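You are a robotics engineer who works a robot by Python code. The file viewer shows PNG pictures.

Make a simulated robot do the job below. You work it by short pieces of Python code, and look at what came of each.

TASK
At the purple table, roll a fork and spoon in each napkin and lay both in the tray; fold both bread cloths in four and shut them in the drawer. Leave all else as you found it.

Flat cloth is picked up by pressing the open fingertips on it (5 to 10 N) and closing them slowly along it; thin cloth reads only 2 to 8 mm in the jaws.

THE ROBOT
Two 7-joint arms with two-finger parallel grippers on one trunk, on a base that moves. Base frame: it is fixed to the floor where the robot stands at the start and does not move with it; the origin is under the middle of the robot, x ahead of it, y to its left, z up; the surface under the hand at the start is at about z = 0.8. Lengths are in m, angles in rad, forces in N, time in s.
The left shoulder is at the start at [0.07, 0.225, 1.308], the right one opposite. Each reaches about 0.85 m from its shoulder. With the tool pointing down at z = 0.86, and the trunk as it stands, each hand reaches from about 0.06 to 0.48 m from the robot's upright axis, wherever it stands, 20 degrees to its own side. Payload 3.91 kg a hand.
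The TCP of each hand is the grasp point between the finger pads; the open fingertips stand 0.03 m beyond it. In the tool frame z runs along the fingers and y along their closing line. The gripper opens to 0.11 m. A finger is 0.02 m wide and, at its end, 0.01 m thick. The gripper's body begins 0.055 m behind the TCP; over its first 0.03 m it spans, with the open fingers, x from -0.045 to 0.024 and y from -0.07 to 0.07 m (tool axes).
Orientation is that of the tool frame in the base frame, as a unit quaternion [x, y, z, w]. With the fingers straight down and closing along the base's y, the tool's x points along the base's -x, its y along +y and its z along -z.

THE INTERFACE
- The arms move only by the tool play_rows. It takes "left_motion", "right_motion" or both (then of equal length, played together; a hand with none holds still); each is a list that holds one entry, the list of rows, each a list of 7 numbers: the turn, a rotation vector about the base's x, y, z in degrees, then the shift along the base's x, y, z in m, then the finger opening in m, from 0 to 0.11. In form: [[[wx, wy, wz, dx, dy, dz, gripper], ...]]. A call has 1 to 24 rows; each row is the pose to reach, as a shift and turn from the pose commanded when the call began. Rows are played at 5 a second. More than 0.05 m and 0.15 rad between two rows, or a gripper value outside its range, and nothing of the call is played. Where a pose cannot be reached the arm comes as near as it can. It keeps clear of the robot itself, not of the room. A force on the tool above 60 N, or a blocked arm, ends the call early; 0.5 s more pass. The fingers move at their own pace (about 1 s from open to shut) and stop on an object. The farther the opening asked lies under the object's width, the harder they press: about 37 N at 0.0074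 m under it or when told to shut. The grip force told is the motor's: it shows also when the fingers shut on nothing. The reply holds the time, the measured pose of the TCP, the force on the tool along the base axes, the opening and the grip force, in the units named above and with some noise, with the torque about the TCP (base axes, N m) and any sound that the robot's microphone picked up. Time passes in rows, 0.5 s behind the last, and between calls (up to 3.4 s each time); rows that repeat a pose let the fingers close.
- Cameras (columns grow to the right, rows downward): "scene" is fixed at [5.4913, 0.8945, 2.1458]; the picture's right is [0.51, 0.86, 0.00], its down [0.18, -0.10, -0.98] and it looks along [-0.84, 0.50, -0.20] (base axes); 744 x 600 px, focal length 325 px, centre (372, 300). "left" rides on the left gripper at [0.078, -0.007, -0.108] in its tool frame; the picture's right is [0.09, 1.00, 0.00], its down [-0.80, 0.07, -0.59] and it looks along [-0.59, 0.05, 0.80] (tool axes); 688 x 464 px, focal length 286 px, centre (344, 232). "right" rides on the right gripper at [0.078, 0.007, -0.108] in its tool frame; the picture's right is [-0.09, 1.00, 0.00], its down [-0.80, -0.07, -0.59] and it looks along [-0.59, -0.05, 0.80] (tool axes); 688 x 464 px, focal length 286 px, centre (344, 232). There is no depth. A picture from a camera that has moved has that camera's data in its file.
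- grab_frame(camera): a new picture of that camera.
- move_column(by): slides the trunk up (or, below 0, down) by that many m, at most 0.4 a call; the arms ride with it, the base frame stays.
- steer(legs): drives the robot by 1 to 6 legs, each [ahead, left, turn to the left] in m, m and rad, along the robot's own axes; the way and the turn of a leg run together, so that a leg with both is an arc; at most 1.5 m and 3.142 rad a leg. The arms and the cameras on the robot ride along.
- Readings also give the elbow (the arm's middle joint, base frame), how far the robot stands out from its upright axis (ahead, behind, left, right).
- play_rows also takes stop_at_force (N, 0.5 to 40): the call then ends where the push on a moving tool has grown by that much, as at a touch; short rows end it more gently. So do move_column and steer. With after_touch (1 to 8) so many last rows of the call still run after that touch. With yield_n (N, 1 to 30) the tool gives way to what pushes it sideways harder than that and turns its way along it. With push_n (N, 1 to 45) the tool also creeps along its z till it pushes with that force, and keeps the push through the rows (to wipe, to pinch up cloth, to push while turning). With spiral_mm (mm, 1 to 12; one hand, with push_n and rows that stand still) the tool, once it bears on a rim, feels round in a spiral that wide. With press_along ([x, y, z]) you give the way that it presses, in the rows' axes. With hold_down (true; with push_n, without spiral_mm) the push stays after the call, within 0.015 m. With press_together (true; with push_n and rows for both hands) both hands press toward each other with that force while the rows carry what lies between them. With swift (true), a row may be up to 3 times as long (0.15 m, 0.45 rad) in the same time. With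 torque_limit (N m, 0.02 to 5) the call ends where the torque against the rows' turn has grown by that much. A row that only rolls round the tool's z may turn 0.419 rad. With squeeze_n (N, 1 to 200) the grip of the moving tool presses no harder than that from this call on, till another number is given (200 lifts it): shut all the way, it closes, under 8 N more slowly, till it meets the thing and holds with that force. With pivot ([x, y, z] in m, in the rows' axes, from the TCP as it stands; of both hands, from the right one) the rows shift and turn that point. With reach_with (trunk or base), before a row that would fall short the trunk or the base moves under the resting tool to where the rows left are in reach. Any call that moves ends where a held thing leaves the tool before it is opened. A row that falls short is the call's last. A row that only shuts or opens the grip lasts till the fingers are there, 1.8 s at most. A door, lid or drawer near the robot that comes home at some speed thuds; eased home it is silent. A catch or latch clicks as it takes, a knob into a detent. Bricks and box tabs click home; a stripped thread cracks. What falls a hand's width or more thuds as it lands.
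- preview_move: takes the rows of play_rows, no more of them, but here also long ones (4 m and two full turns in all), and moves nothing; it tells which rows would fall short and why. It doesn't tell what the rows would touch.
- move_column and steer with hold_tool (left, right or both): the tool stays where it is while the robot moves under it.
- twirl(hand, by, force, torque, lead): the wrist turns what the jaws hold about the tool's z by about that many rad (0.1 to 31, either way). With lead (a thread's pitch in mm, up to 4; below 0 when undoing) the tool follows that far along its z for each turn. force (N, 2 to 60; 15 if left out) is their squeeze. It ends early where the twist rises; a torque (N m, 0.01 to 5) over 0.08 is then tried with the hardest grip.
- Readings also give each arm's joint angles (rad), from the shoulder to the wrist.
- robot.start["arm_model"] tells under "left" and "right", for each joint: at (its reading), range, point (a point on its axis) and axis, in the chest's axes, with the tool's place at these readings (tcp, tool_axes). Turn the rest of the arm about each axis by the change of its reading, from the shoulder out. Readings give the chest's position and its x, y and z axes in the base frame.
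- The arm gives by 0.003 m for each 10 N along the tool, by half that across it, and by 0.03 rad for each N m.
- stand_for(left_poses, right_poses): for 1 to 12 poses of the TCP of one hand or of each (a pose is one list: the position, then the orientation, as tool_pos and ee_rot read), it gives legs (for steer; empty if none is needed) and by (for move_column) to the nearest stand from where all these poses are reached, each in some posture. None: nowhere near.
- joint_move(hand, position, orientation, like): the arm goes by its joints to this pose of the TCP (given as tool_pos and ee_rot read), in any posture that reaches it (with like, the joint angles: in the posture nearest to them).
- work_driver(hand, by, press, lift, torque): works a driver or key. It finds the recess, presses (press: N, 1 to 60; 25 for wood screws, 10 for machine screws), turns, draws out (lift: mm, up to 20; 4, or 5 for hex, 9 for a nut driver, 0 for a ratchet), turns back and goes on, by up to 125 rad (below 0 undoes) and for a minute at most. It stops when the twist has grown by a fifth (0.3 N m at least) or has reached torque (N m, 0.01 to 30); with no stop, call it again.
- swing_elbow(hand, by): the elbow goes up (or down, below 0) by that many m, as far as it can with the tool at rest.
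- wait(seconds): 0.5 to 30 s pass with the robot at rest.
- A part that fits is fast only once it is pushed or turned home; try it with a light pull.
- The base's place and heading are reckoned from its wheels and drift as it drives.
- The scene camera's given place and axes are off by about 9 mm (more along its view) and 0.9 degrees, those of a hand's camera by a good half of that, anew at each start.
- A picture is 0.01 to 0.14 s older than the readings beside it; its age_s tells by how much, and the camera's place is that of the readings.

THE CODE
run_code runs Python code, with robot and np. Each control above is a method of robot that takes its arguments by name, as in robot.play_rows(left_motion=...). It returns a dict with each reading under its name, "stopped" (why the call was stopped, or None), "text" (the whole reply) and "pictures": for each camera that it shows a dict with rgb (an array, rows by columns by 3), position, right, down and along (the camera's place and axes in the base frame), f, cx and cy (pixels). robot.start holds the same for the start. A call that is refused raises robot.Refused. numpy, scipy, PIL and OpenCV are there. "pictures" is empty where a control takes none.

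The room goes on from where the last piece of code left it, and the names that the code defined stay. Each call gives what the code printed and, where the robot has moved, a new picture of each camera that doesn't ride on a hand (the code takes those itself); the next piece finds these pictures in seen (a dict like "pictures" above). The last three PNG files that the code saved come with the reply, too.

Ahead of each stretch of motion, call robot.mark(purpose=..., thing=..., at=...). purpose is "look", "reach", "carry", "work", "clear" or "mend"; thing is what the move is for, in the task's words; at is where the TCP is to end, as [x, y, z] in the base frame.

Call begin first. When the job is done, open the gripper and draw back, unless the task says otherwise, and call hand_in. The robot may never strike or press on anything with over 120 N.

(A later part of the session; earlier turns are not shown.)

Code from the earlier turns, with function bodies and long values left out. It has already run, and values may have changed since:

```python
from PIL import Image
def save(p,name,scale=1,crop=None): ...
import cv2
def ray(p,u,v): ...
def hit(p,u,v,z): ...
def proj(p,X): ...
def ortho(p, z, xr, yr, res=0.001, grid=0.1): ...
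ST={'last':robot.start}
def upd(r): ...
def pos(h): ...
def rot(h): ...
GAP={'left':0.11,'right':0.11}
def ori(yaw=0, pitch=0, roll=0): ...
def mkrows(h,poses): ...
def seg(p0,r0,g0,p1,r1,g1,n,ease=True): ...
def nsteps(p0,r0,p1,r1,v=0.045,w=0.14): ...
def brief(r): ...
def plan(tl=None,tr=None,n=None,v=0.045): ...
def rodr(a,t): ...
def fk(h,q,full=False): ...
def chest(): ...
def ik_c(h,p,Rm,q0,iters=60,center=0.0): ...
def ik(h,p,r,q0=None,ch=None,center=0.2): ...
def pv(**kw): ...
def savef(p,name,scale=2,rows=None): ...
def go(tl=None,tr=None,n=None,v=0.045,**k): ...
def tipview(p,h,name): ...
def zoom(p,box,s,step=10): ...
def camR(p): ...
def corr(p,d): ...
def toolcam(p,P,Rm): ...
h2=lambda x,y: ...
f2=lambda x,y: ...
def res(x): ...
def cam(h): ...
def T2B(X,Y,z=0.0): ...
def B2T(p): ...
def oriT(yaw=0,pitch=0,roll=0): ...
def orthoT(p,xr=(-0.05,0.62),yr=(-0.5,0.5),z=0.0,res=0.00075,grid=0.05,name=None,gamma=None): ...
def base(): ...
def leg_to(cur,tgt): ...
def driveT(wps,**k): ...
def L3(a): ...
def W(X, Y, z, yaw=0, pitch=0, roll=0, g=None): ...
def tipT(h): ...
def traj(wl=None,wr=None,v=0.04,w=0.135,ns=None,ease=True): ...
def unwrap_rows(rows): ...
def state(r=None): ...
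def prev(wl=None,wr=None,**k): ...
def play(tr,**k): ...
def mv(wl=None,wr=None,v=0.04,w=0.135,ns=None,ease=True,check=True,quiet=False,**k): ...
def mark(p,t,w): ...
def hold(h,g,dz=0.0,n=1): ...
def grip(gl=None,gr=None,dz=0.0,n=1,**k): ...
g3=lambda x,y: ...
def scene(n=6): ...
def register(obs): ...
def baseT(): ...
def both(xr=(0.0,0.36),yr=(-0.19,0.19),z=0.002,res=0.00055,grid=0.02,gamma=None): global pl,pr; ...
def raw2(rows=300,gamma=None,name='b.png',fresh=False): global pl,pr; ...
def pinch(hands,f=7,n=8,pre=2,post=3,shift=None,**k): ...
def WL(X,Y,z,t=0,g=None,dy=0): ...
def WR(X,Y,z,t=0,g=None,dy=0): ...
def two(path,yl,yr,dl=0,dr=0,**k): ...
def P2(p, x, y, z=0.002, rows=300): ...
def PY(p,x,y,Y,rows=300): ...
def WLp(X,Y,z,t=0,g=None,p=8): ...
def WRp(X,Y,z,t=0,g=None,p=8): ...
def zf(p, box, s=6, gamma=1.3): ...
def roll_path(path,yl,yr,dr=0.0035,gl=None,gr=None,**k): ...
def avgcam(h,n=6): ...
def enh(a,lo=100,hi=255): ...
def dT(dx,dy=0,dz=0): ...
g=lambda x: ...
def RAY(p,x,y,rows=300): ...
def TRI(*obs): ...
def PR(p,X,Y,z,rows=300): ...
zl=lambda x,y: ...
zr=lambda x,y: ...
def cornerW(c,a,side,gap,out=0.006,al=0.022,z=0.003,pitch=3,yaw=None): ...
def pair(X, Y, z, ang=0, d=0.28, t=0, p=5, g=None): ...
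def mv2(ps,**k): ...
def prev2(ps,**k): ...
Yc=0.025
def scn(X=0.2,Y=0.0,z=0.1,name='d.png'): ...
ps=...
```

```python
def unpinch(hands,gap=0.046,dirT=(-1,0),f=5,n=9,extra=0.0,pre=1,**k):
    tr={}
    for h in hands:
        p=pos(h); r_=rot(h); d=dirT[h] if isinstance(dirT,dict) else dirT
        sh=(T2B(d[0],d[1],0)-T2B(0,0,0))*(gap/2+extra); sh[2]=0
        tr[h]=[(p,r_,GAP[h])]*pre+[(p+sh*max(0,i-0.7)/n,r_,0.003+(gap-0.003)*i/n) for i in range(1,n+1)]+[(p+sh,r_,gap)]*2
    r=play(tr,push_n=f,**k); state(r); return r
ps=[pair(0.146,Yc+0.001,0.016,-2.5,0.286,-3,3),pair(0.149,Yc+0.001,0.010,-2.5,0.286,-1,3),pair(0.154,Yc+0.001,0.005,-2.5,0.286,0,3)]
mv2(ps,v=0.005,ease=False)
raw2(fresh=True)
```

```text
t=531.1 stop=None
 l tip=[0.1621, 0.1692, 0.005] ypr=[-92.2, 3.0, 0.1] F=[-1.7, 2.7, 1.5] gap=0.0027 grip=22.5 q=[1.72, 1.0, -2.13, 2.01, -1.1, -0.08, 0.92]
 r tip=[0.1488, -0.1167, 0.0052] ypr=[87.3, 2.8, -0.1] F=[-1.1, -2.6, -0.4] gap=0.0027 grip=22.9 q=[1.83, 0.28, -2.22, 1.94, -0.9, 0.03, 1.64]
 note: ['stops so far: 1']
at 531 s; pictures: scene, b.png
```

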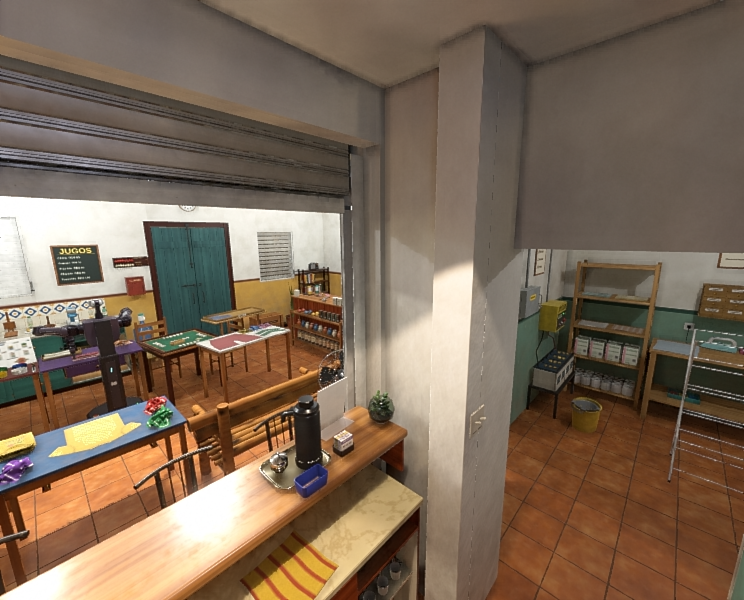

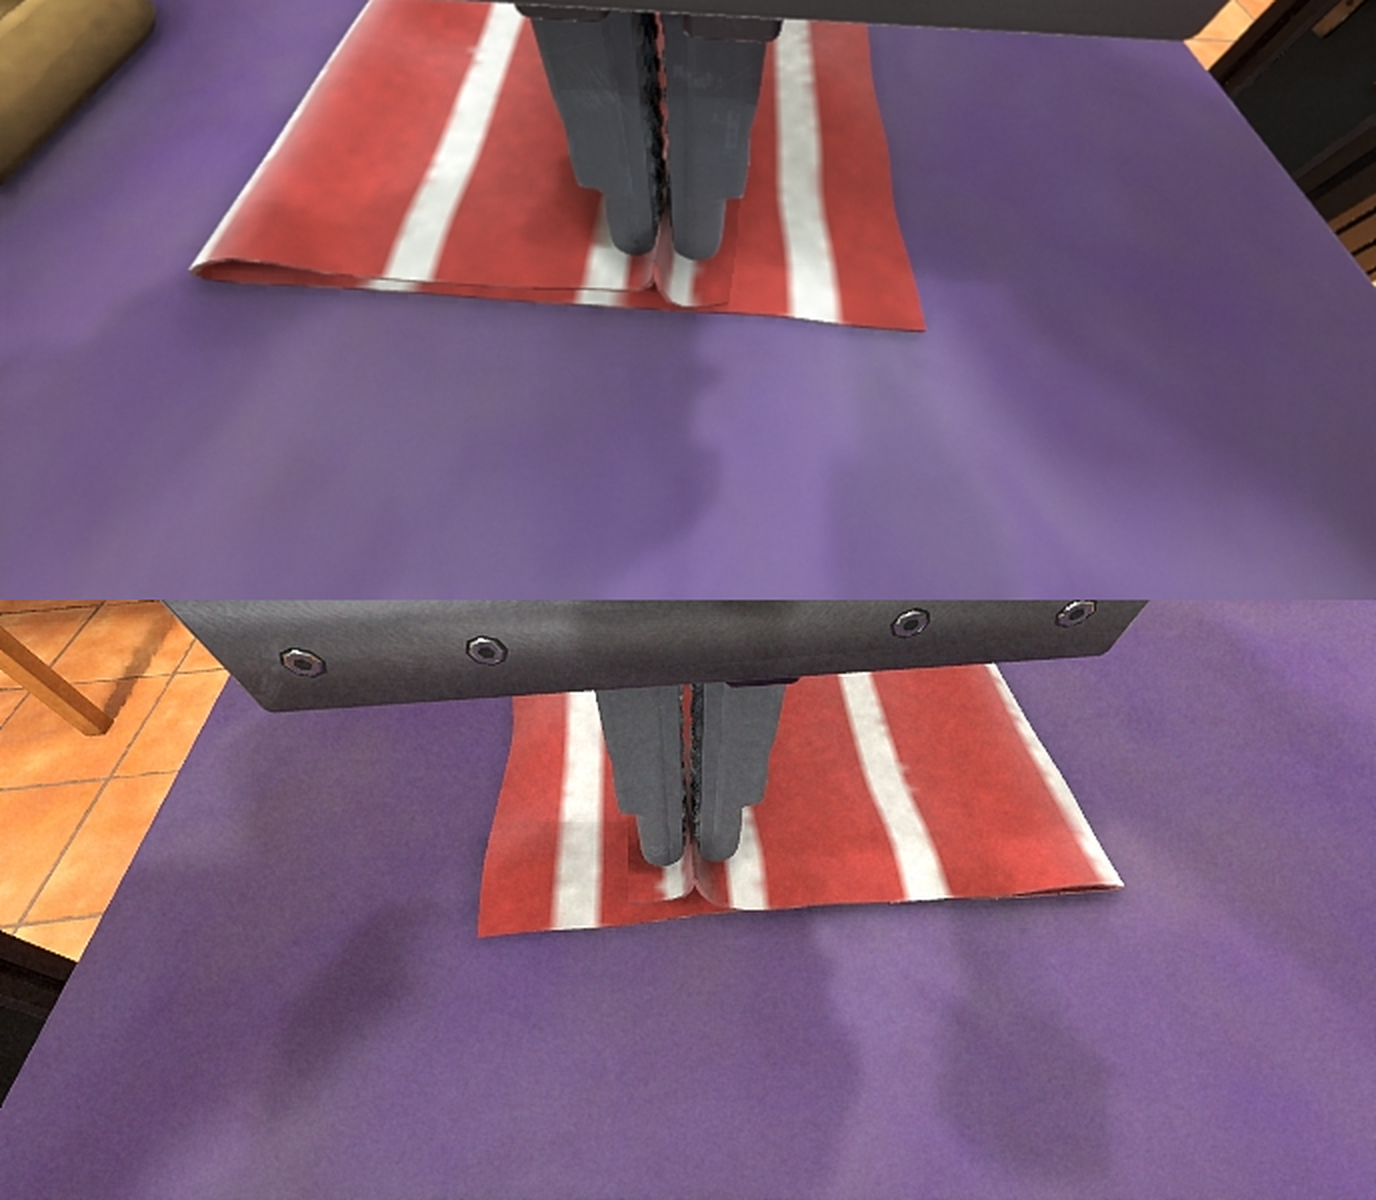

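```python
unpinch(['left','right'],gap=0.042,dirT=(-1,0.04),f=4,n=8,extra=0.001)
both(xr=(0.04,0.32),yr=(-0.18,0.23),res=0.0006,z=0.003)
raw2()
```

```text
t=534.2 stop=None
 l tip=[0.1403, 0.1701, 0.0038] ypr=[-92.7, 2.9, 0.4] F=[-3.3, -0.6, 3.8] gap=0.0414 grip=0.1 q=[1.71, 1.05, -2.13, 2.09, -1.11, -0.13, 0.93]
 r tip=[0.127, -0.116, 0.0034] ypr=[87.3, 2.9, -0.2] F=[-3.2, -1.7, 3.4] gap=0.0422 grip=0.0 q=[1.81, 0.28, -2.21, 2.0, -0.91, -0.02, 1.69]
 note: ['stops so far: 1']
at 534 s; pictures: scene, a.png, b.png
```

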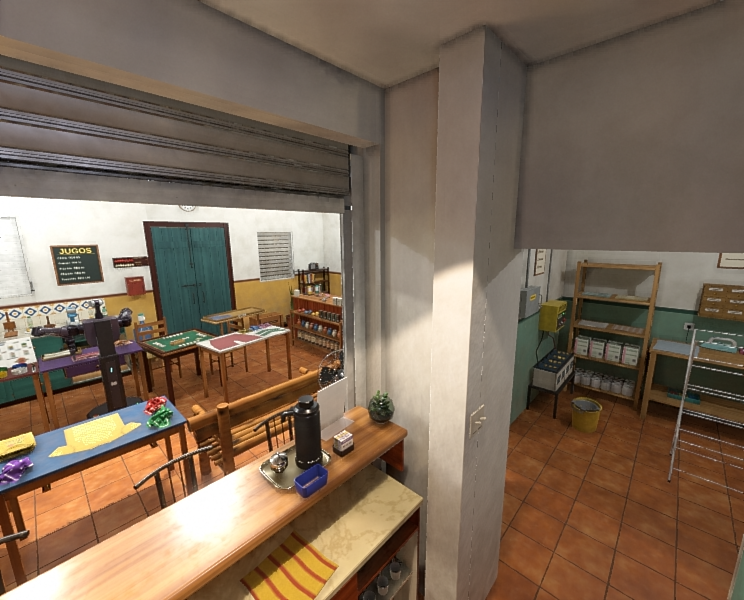

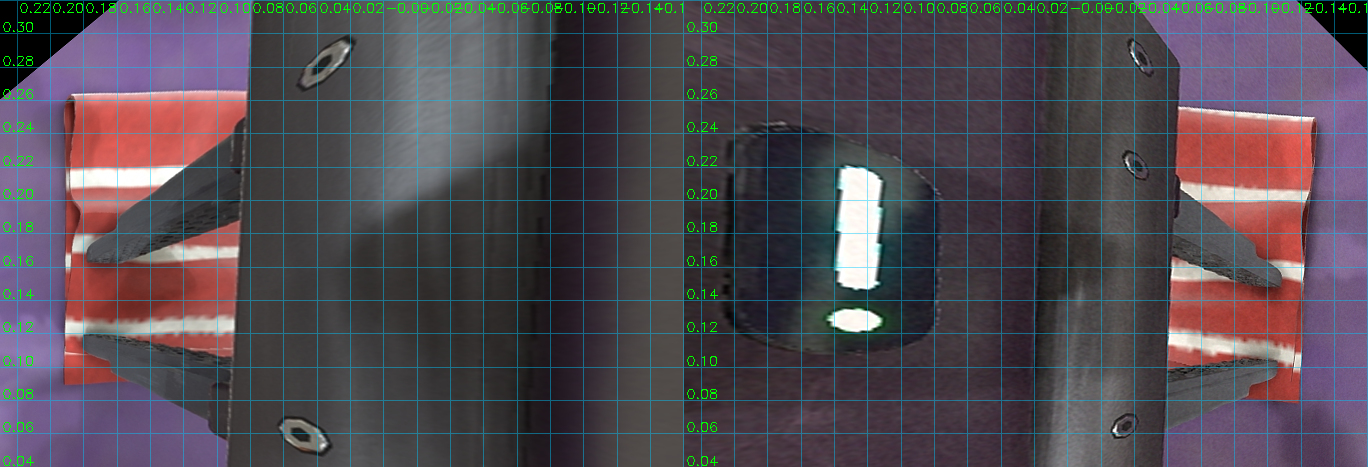

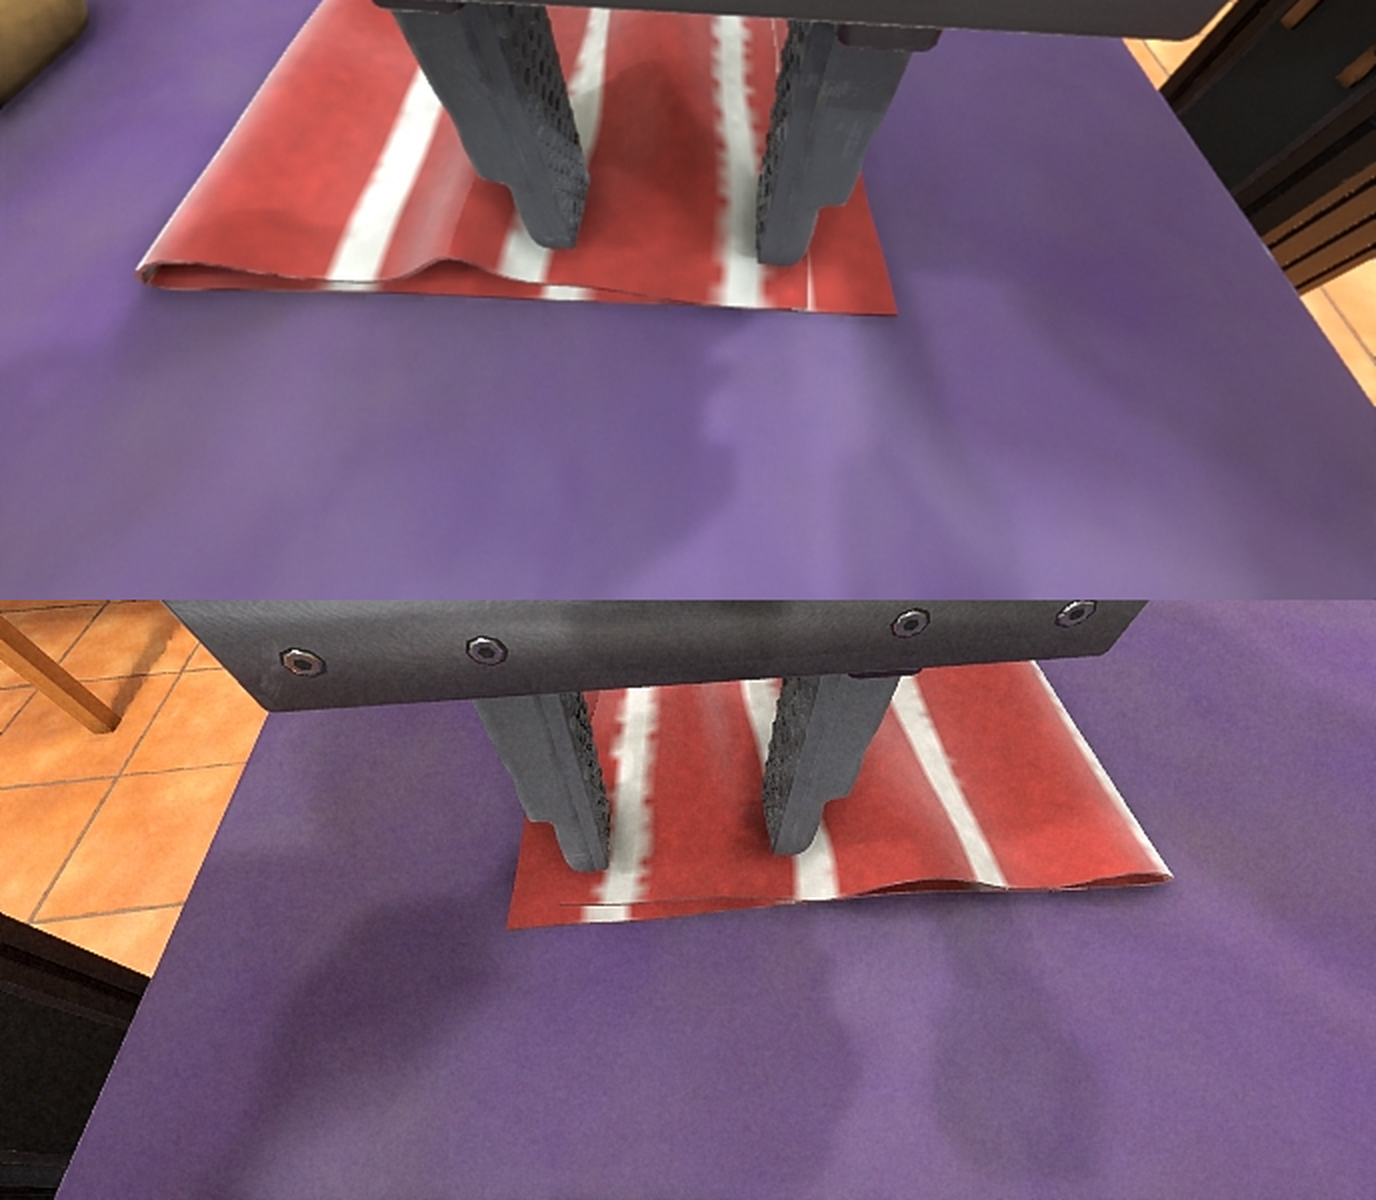

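```python
up=[(pos(h)+[0,0,0.03],rot(h),0.046) for h in ('left','right')]
def show(ps): print(prev2(ps)[1][:300])
for p in (6,12):
    ps=[up,pair(0.16,0.025,0.07,25,0.24,0,p),pair(0.18,0.024,0.07,60,0.17,0,p),pair(0.18,0.024,0.05,87.5,0.118,0,p),pair(0.18,0.024,0.003,87.5,0.118,0,p)]
    show(ps)
    for t in (0,15,25):
        show(ps+[pair(0.18,0.024,0.10,87.5,0.118,0,p),pair(0.20,0.05,0.18,60,0.118,0,p),pair(0.23,0.12,0.18,0,0.118,0,p),pair(0.15,0.12,0.08,0,0.118,t/2,p),pair(0.08,0.12,0.008,0,0.118,t,p)])
print(ST['last']['text'])
```

```text
every row is in reach
left hand would fall short: row 11, 12 (row 11: joint 5, 7 at its end (1 is at the shoulder); short by 0.03 m and 0.017 rad; another posture of the arm reaches the last pose; with reach_with the robot looks for a place from which the rows are in reach)
left hand would fall short: row 11, 12 (row 11: joint 5, 7 at its end (1 is at the shoulder); short by 0.034 m and 0.0 rad; another posture of the arm reaches the last pose; with reach_with the robot looks for a place from which the rows are in reach)
left hand would fall short: row 11, 12 (row 11: joint 5, 7 at its end (1 is at the shoulder); short by 0.037 m and 0.0 rad; another posture of the arm reaches the last pose; with reach_with the robot looks for a place from which the rows are in reach)
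left hand would fall short: row 13, 14 (row 13: joint 5, 7 at its end (1 is at the shoulder); short by 0.005 m and 0.052 rad; another posture of the arm reaches the last pose; with reach_with the robot looks for a place from which the rows are in reach)
left hand would fall short: row 9, 10, 11, 12 (row 9: joint 5, 7 at its end (1 is at the shoulder); short by 0.004 m and 0.035 rad; another posture of the arm reaches the last pose; with reach_with the robot looks for a place from which the rows are in reach)
left hand would fall short: row 9, 10, 11, 12 (row 9: joint 5, 7 at its end (1 is at the shoulder); short by 0.005 m and 0.052 rad; another posture of the arm reaches the last pose; with reach_with the robot looks for a place from which the rows are in reach)
left hand would fall short: row 9, 10, 11, 12 (row 9: joint 5, 7 at its end (1 is at the shoulder); short by 0.005 m and 0.052 rad; another posture of the arm reaches the last pose; with reach_with the robot looks for a place from which the rows are in reach)
clock: 534.2
left_tool_pos: [0.782, -0.2642, 0.8333]
left_ee_rot: [0.787, -0.617, -0.022, -0.013]
left_force: [-3.3, -0.6, 3.8]
left_wrist_torque: [-0.04, -0.28, 0.01]
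left_finger_gap: 0.0414
left_grip_force: 0.1
left_joint angles: [1.714, 1.054, -2.133, 2.086, -1.107, -0.126, 0.927]
left_elbow: [0.987, -0.446, 1.216]
right_tool_pos: [0.7126, 0.0168, 0.8329]
right_ee_rot: [0.617, 0.787, -0.017, 0.019]
right_force: [-3.2, -1.7, 3.4]
right_wrist_torque: [0.08, -0.16, 0.03]
right_finger_gap: 0.0422
right_grip_force: 0.0
right_joint angles: [1.813, 0.281, -2.208, 2.0, -0.909, -0.021, 1.688]
right_elbow: [0.648, 0.257, 1.262]
left joints allow a turn about the tool's z of: [4.014, -2.094]
right joints allow a turn about the tool's z of: [1.396, -4.887]
trunk travel left (down, up): [-0.697, 0.243]
robot x, y, heading: [1.0706, 0.0818, -2.854]
stands out: [0.44, 0.26, 0.56, 0.36]
chest position: [1.0698, 0.0759, 1.2035]
chest axes: [[-0.9585, -0.2851, -0.0036], [0.2851, -0.9585, -0.001], [-0.0032, -0.002, 1.0]]
stops so far: 1
at 534 s; pictures: scene
```

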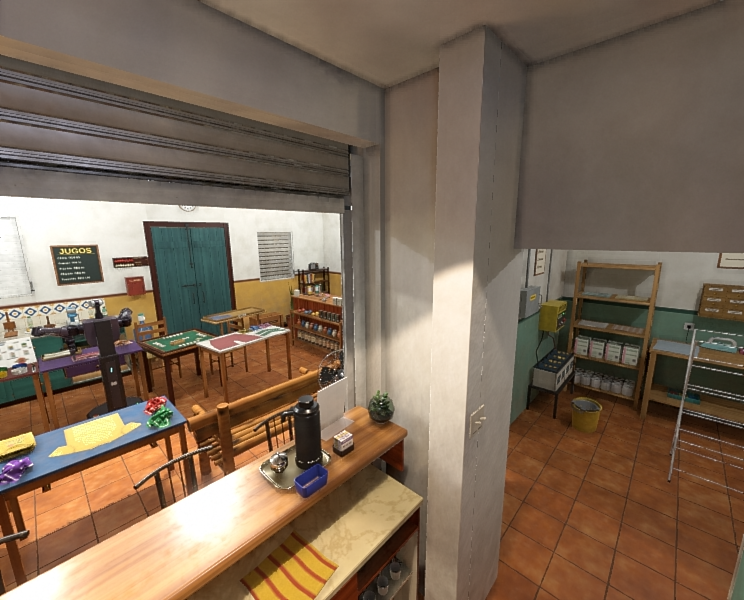

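```python
for p in (3,6):
    ps=[up,pair(0.16,0.025,0.06,25,0.24,0,p),pair(0.18,0.024,0.06,60,0.17,0,p),pair(0.18,0.024,0.035,87.5,0.118,0,p),pair(0.18,0.024,0.003,87.5,0.118,0,p)]
    for t in (0,15,25,35):
        show(ps+[pair(0.18,0.024,0.04,85,0.118,0,p),pair(0.19,0.03,0.11,68,0.118,0,p),pair(0.21,0.06,0.175,40,0.118,0,p),pair(0.23,0.12,0.18,0,0.118,0,p),pair(0.15,0.12,0.08,0,0.118,t/2,p),pair(0.08,0.12,0.008,0,0.118,t,p)])
```

```text
every row is in reach
every row is in reach
right hand would fall short: row 24 (row 24: the arm would meet the robot's body; short by 0.007 m and 0.017 rad; the last pose is in reach with the trunk moved by 0.05 m; with reach_with the robot looks for a place from which the rows are in reach)
left hand would fall short: row 23, 24 (row 23: joint 3, 4 at its end (1 is at the shoulder); short by 0.02 m and 0.052 rad; another posture of the arm reaches the last pose; with reach_with the robot looks for a place from which the rows are in reach)
right hand would fall short: row 23, 24 (row 23
every row is in reach
every row is in reach
every row is in reach
right hand would fall short: row 23, 24 (row 23: the arm would meet the robot's body; short by 0.009 m and 0.017 rad; another posture of the arm reaches the last pose; with reach_with the robot looks for a place from which the rows are in reach)
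at 534 s; pictures: scene
```

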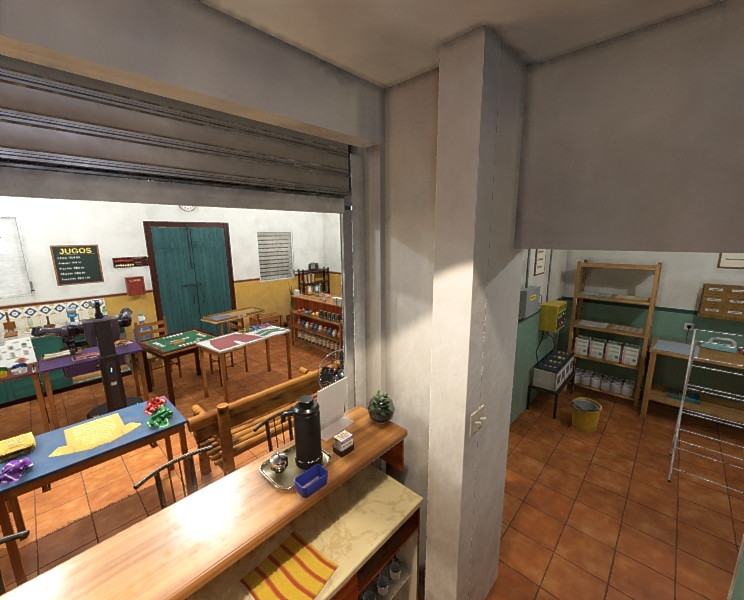

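```python
ps=[up,pair(0.16,0.025,0.06,25,0.24,0,6,0.046),pair(0.18,0.024,0.06,60,0.17,0,6,0.046),pair(0.18,0.024,0.04,87.5,0.12,0,6,0.046)]
mark('reach','red bread cloth',ps[-1][0])
mv2(ps,v=0.03)
both(xr=(0.04,0.32),yr=(-0.18,0.23),res=0.0006,z=0.003)
raw2()
```

```text
NOT PLAYED: left hand would fall short: row 14 (row 14: joint 5, 7 at its end (1 is at the shoulder); short by 0.003 m and 0.035 rad; the last pose is in reach with the trunk moved by -0.05 m; with reach_with the robot looks for a place from which the rows are in reach)
Traceback (most recent call last):
  File "code184", line 3, in <module>
    mv2(ps,v=0.03)
    ~~~^^^^^^^^^^^
  File "code173", line 10, in mv2
    def mv2(ps,**k): return mv([p[0] for p in ps],[p[1] for p in ps],**k)
                            ~~^^^^^^^^^^^^^^^^^^^^^^^^^^^^^^^^^^^^^^^^^^^
  File "code14", line 60, in mv
    if 'every row is in reach' not in t: print('NOT PLAYED:',t); raise RuntimeError('reach')
                                                                 ^^^^^^^^^^^^^^^^^^^^^^^^^^^
RuntimeError: reach
at 534 s; pictures: scene
```

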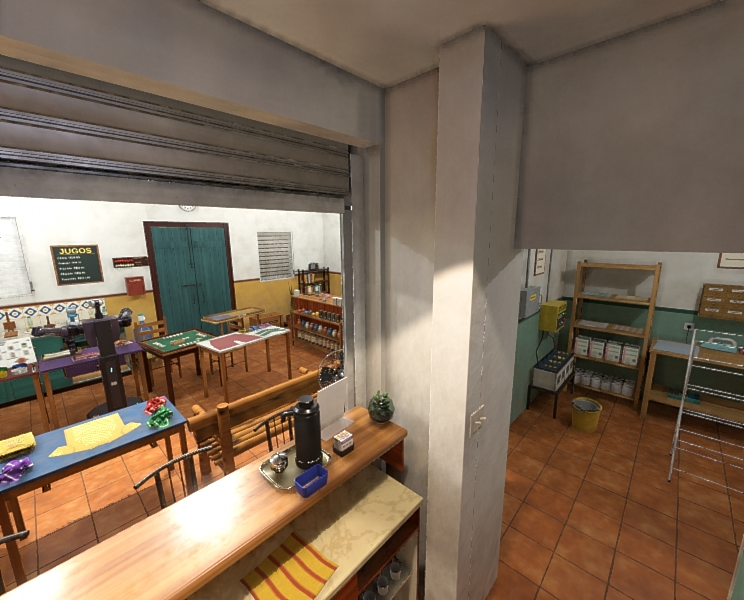

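```python
ps=[up,pair(0.16,0.025,0.06,25,0.24,0,6,0.046),pair(0.18,0.024,0.06,58,0.17,0,6,0.046),pair(0.18,0.024,0.045,79,0.125,0,6,0.046)]
mark('reach','red bread cloth',ps[-1][0])
mv2(ps,v=0.03)
both(xr=(0.04,0.32),yr=(-0.18,0.23),res=0.0006,z=0.003)
raw2()
```

```text
t=537.2 stop=None
 l tip=[0.1179, 0.0354, 0.044] ypr=[-10.8, 5.8, -0.3] F=[-1.8, 0.2, 0.1] gap=0.0464 grip=0.1 q=[1.66, 0.64, -1.91, 2.22, -1.27, -0.22, 2.93]
 r tip=[0.2413, 0.0121, 0.0436] ypr=[169.2, 6.4, 0.0] F=[-1.3, 0.8, -0.8] gap=0.0462 grip=0.1 q=[1.84, -0.22, -2.23, 1.22, -0.94, 0.59, 0.12]
 note: ['stops so far: 1']
at 537 s; pictures: scene, a.png, b.png
```

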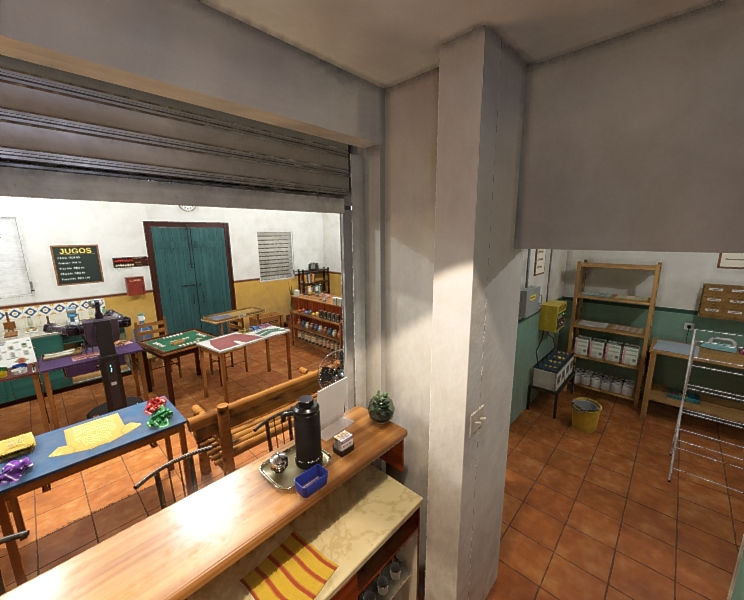

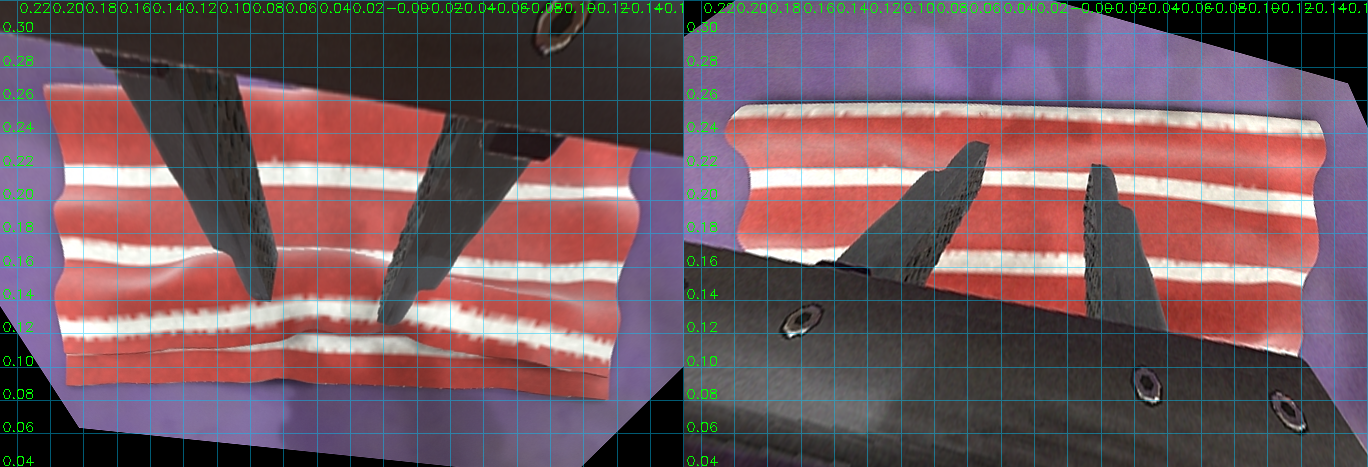

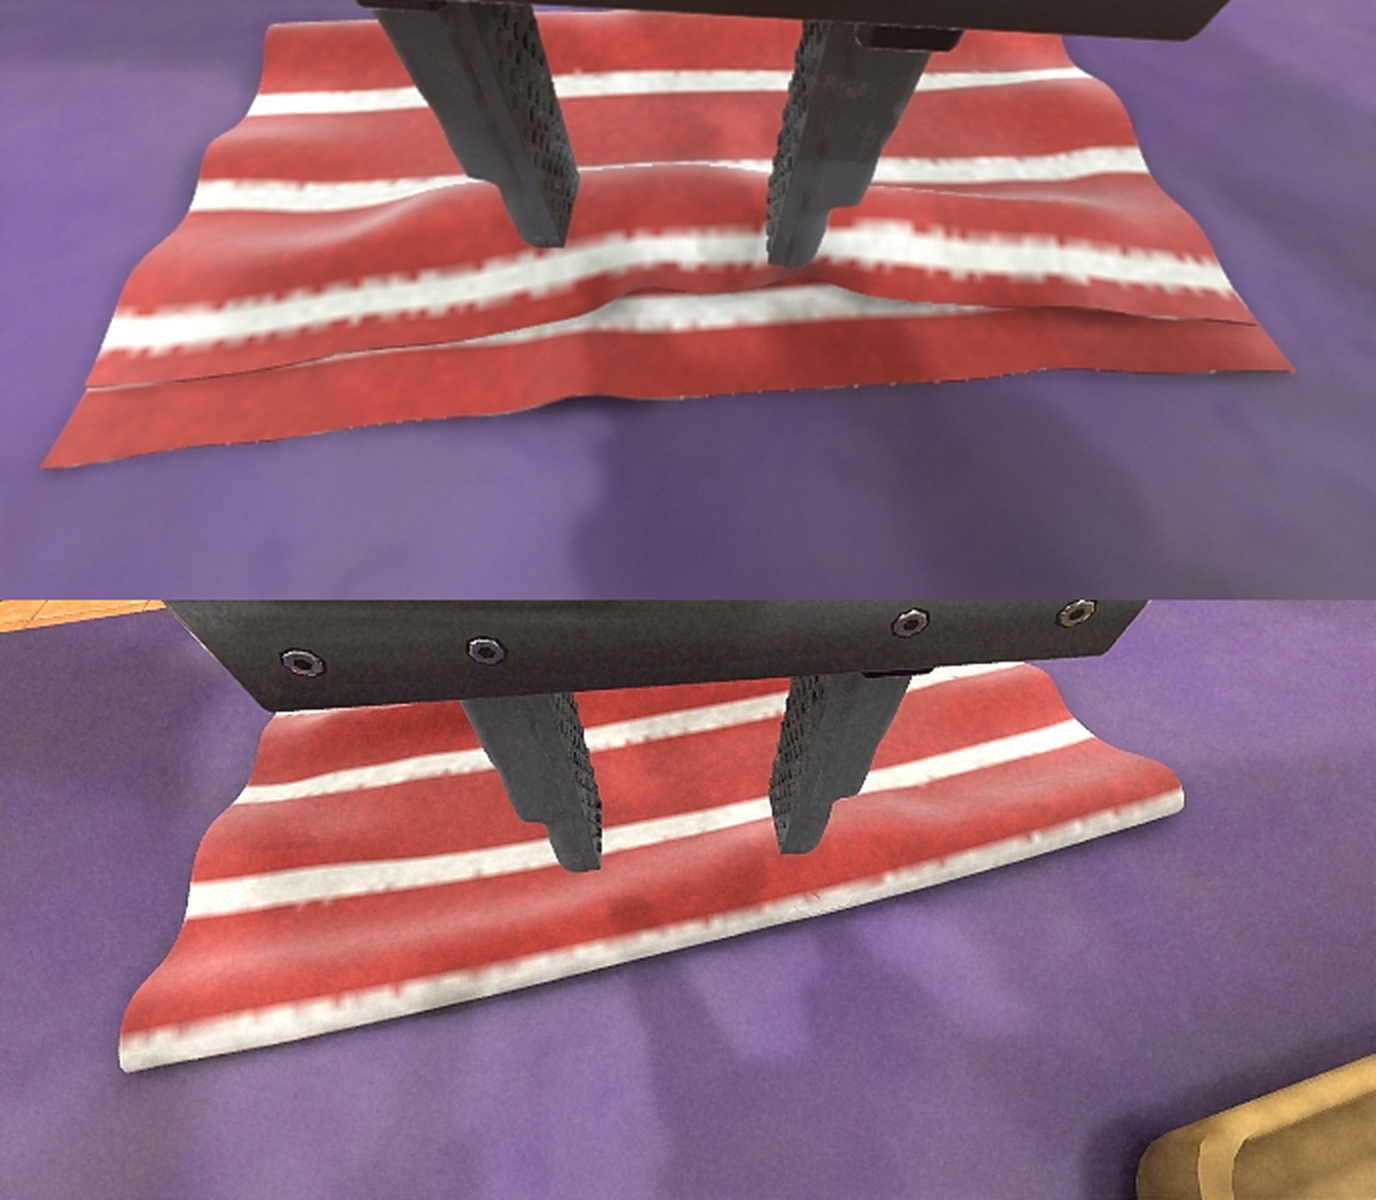

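```python
wl=[W(0.165,0.027,0.032,-9,6,0,0.046),W(0.174,0.025,0.010,-6,6,0,0.046),W(0.168,0.025,0.0055,-5,6,0,0.046),W(0.121,0.027,0.0055,-4,6,0,0.046)]
wr=[W(0.285,0.018,0.04,173,6,0,0.046),W(0.292,0.02,0.035,175,6,0,0.046),W(0.286,0.02,0.03,176,6,0,0.046),W(0.237,0.022,0.007,177.5,6,0,0.046)]
mark('work','red bread cloth',wl[-1])
mv(wl,wr,v=0.012)
both(xr=(0.04,0.32),yr=(-0.18,0.23),res=0.0006,z=0.003)
raw2()
```

```text
t=540.2 stop=None
 l tip=[0.121, 0.0274, 0.005] ypr=[-4.2, 6.3, 0.2] F=[-2.5, -0.8, 0.6] gap=0.0464 grip=0.1 q=[1.57, 0.57, -1.96, 2.13, -1.23, -0.32, 3.02]
 r tip=[0.2372, 0.023, 0.0063] ypr=[177.3, 5.7, 0.0] F=[-1.2, 0.3, 0.2] gap=0.0462 grip=0.1 q=[1.66, -0.25, -2.13, 1.07, -1.09, 0.44, -0.14]
 note: ['stops so far: 1']
at 540 s; pictures: scene, a.png, b.png
```

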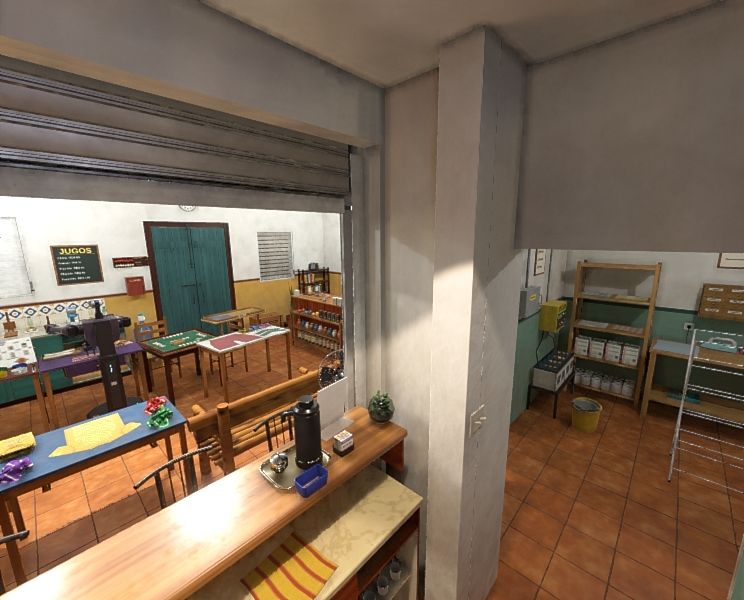

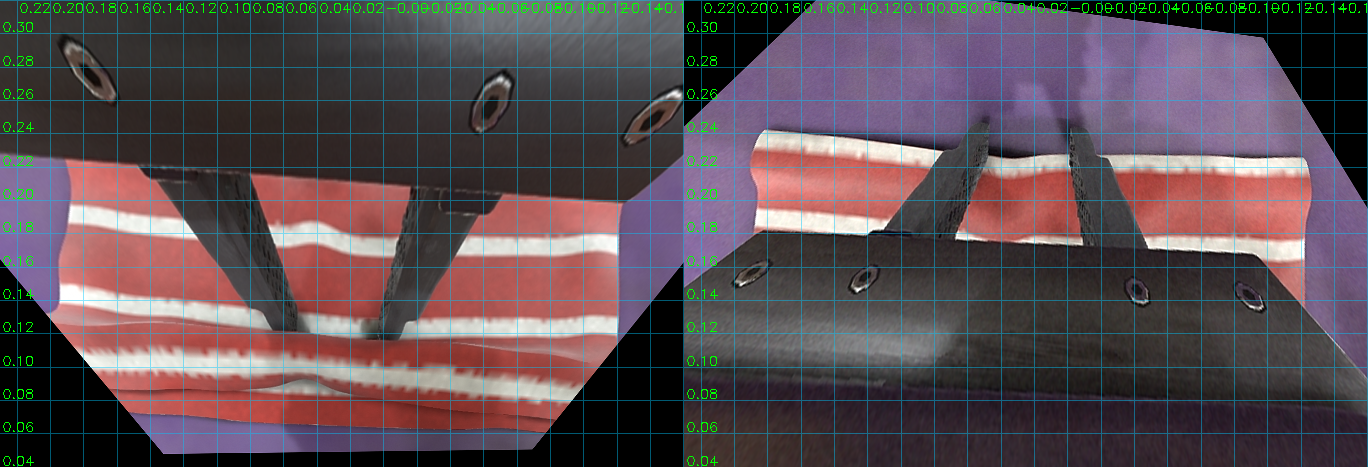

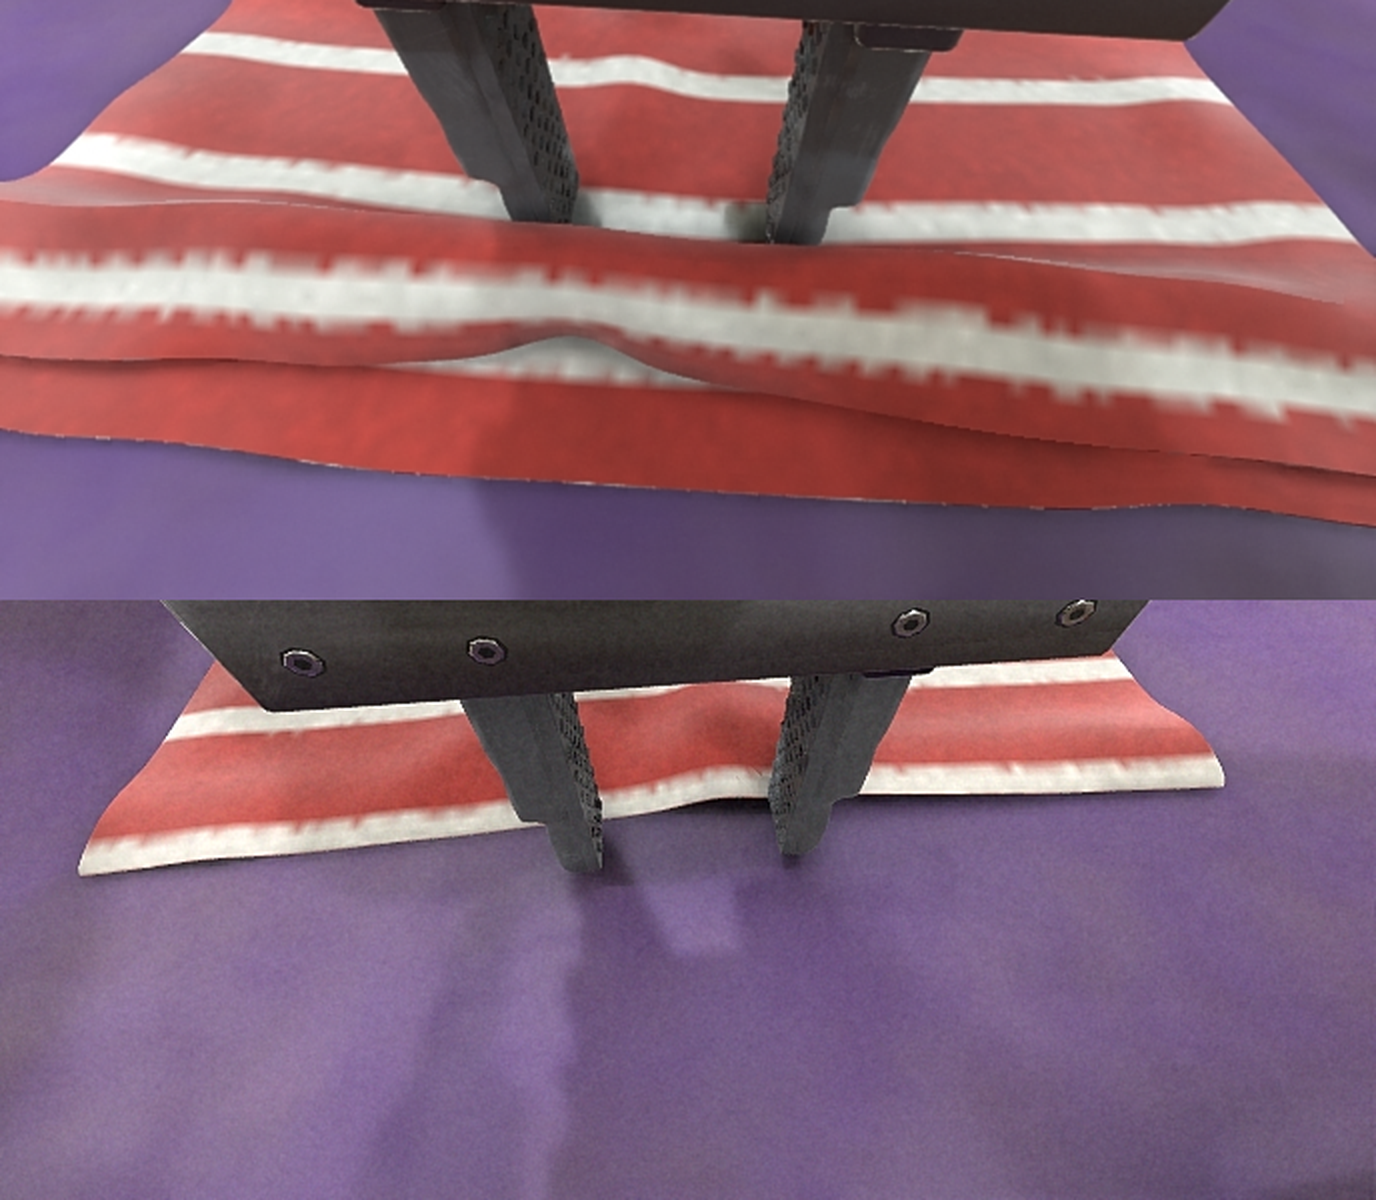

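```python
wr=[W(0.232,0.022,0.016,177.5,7,0,0.046),W(0.212,0.022,0.016,177.5,8,0,0.046),W(0.209,0.022,0.002,177.5,8,0,0.046),W(0.209,0.022,0.002,177.5,8,0,0.046)]
wl=[W(0.121,0.0274,0.006,-5,6,0,0.046),W(0.120,0.0274,0.006,-6,7,0,0.046),W(0.119,0.0274,0.006,-7,7,0,0.046),W(0.090,0.028,0.0055,-9,5,0,0.046)]
mark('work','red bread cloth',wl[-1])
mv(wl,wr,v=0.01,ns=[1,2,3,4],ease=False)
both(xr=(0.02,0.30),yr=(-0.18,0.23),res=0.0006,z=0.003)
raw2()
```

```text
t=542.7 stop=None
 l tip=[0.0908, 0.0277, 0.006] ypr=[-8.6, 4.8, -0.2] F=[-2.2, 1.6, 0.3] gap=0.0464 grip=0.0 q=[1.56, 0.58, -1.96, 2.21, -1.24, -0.33, 3.0]
 r tip=[0.2086, 0.0212, 0.0034] ypr=[177.3, 8.0, -0.0] F=[-1.8, -1.4, 3.0] gap=0.0462 grip=0.1 q=[1.65, -0.2, -2.09, 1.17, -1.1, 0.41, -0.1]
 note: ['stops so far: 1']
at 543 s; pictures: scene, a.png, b.png
```

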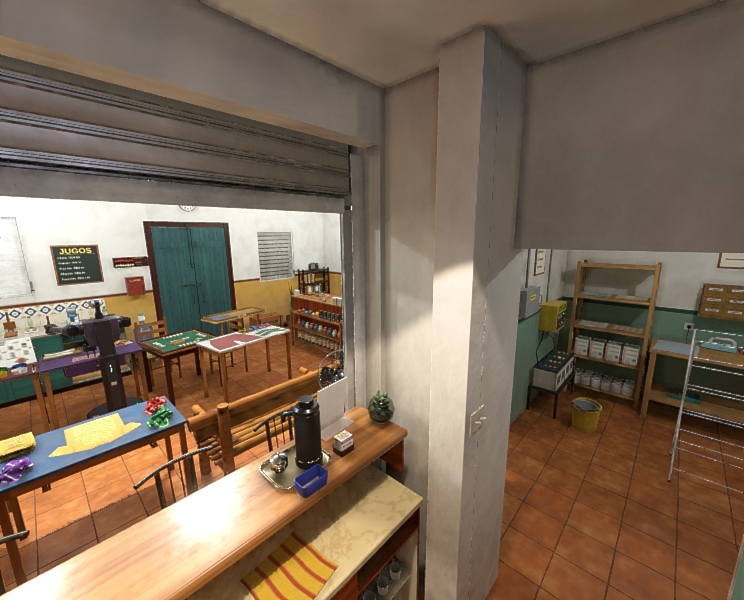

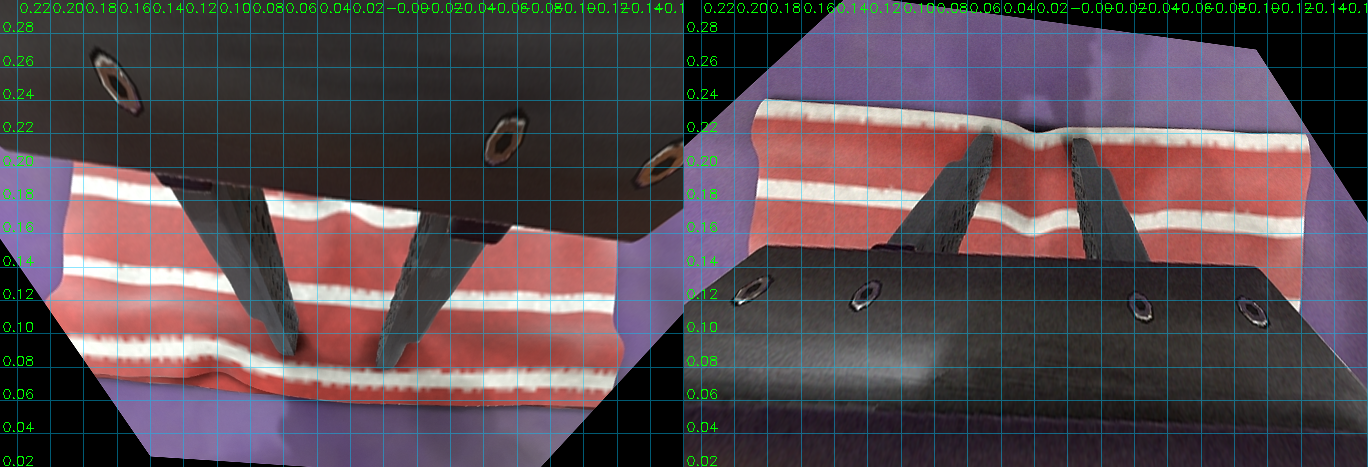

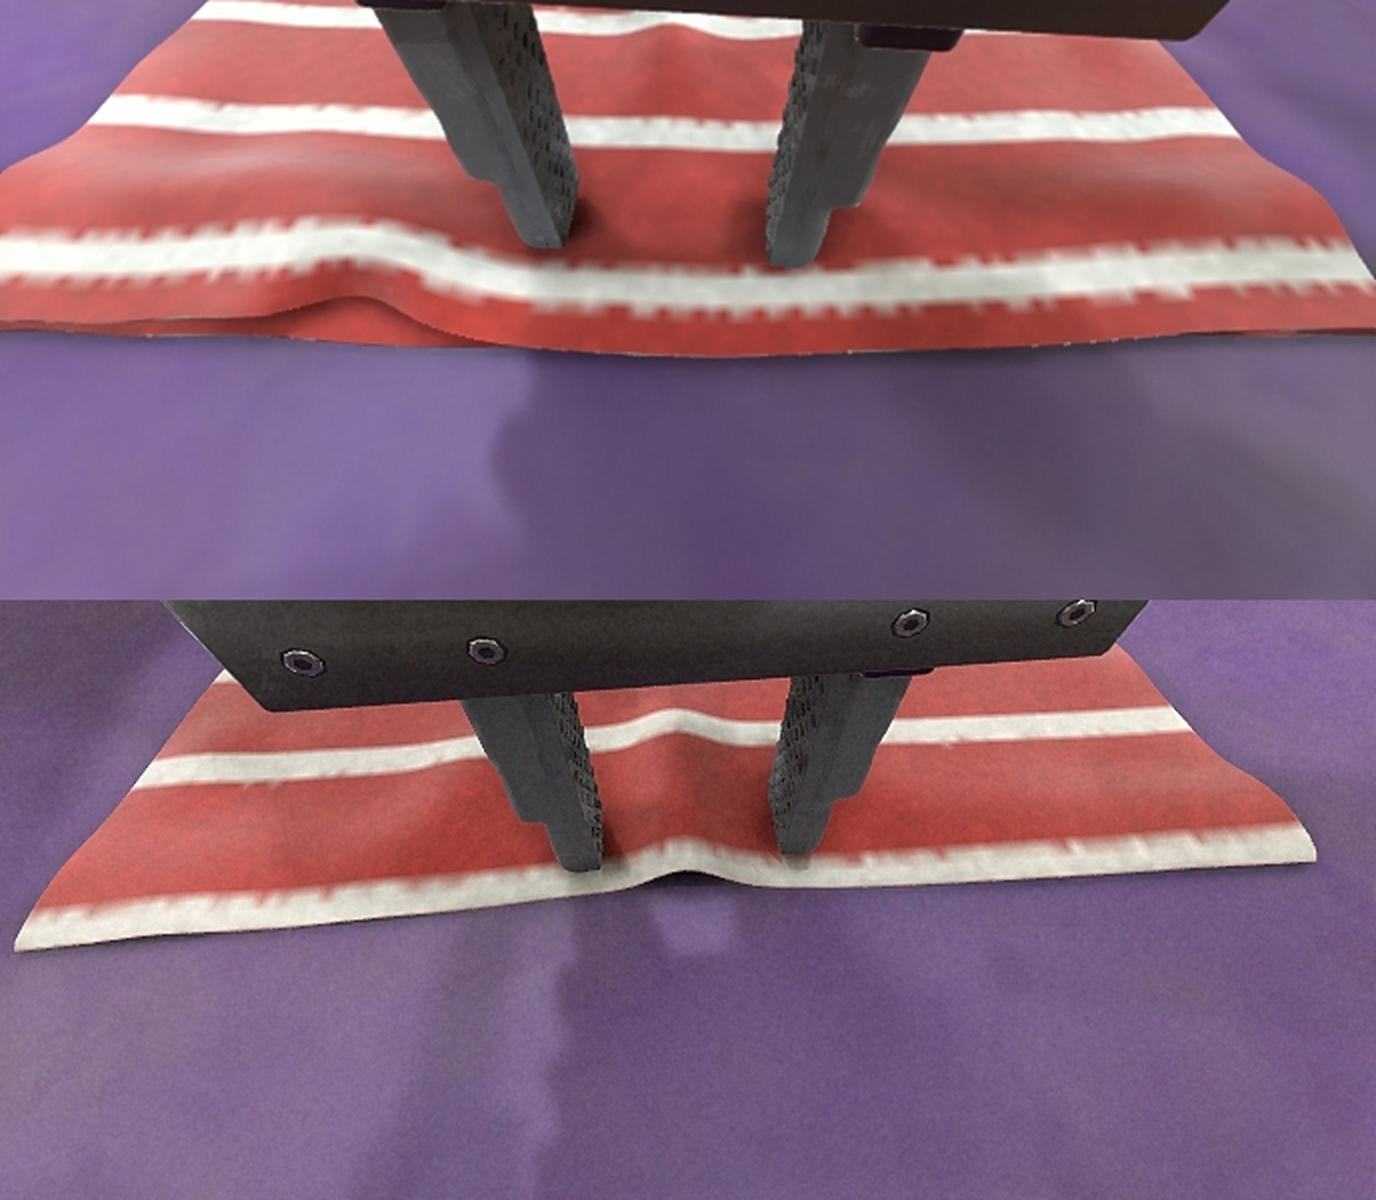

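```python
pinch(['left','right'],f=8,n=9)
raw2(fresh=True)
```

```text
t=548.1 stop=None
 l tip=[0.0908, 0.0273, 0.0036] ypr=[-9.1, 5.1, 0.0] F=[-0.1, 0.5, 9.2] gap=0.0025 grip=22.3 q=[1.55, 0.58, -1.97, 2.2, -1.23, -0.34, 2.99]
 r tip=[0.2083, 0.0214, 0.0032] ypr=[177.3, 8.1, -0.1] F=[0.6, 0.0, 8.5] gap=0.0046 grip=23.1 q=[1.65, -0.22, -2.1, 1.15, -1.11, 0.42, -0.11]
 note: ['stops so far: 1']
at 548 s; pictures: scene, b.png
```

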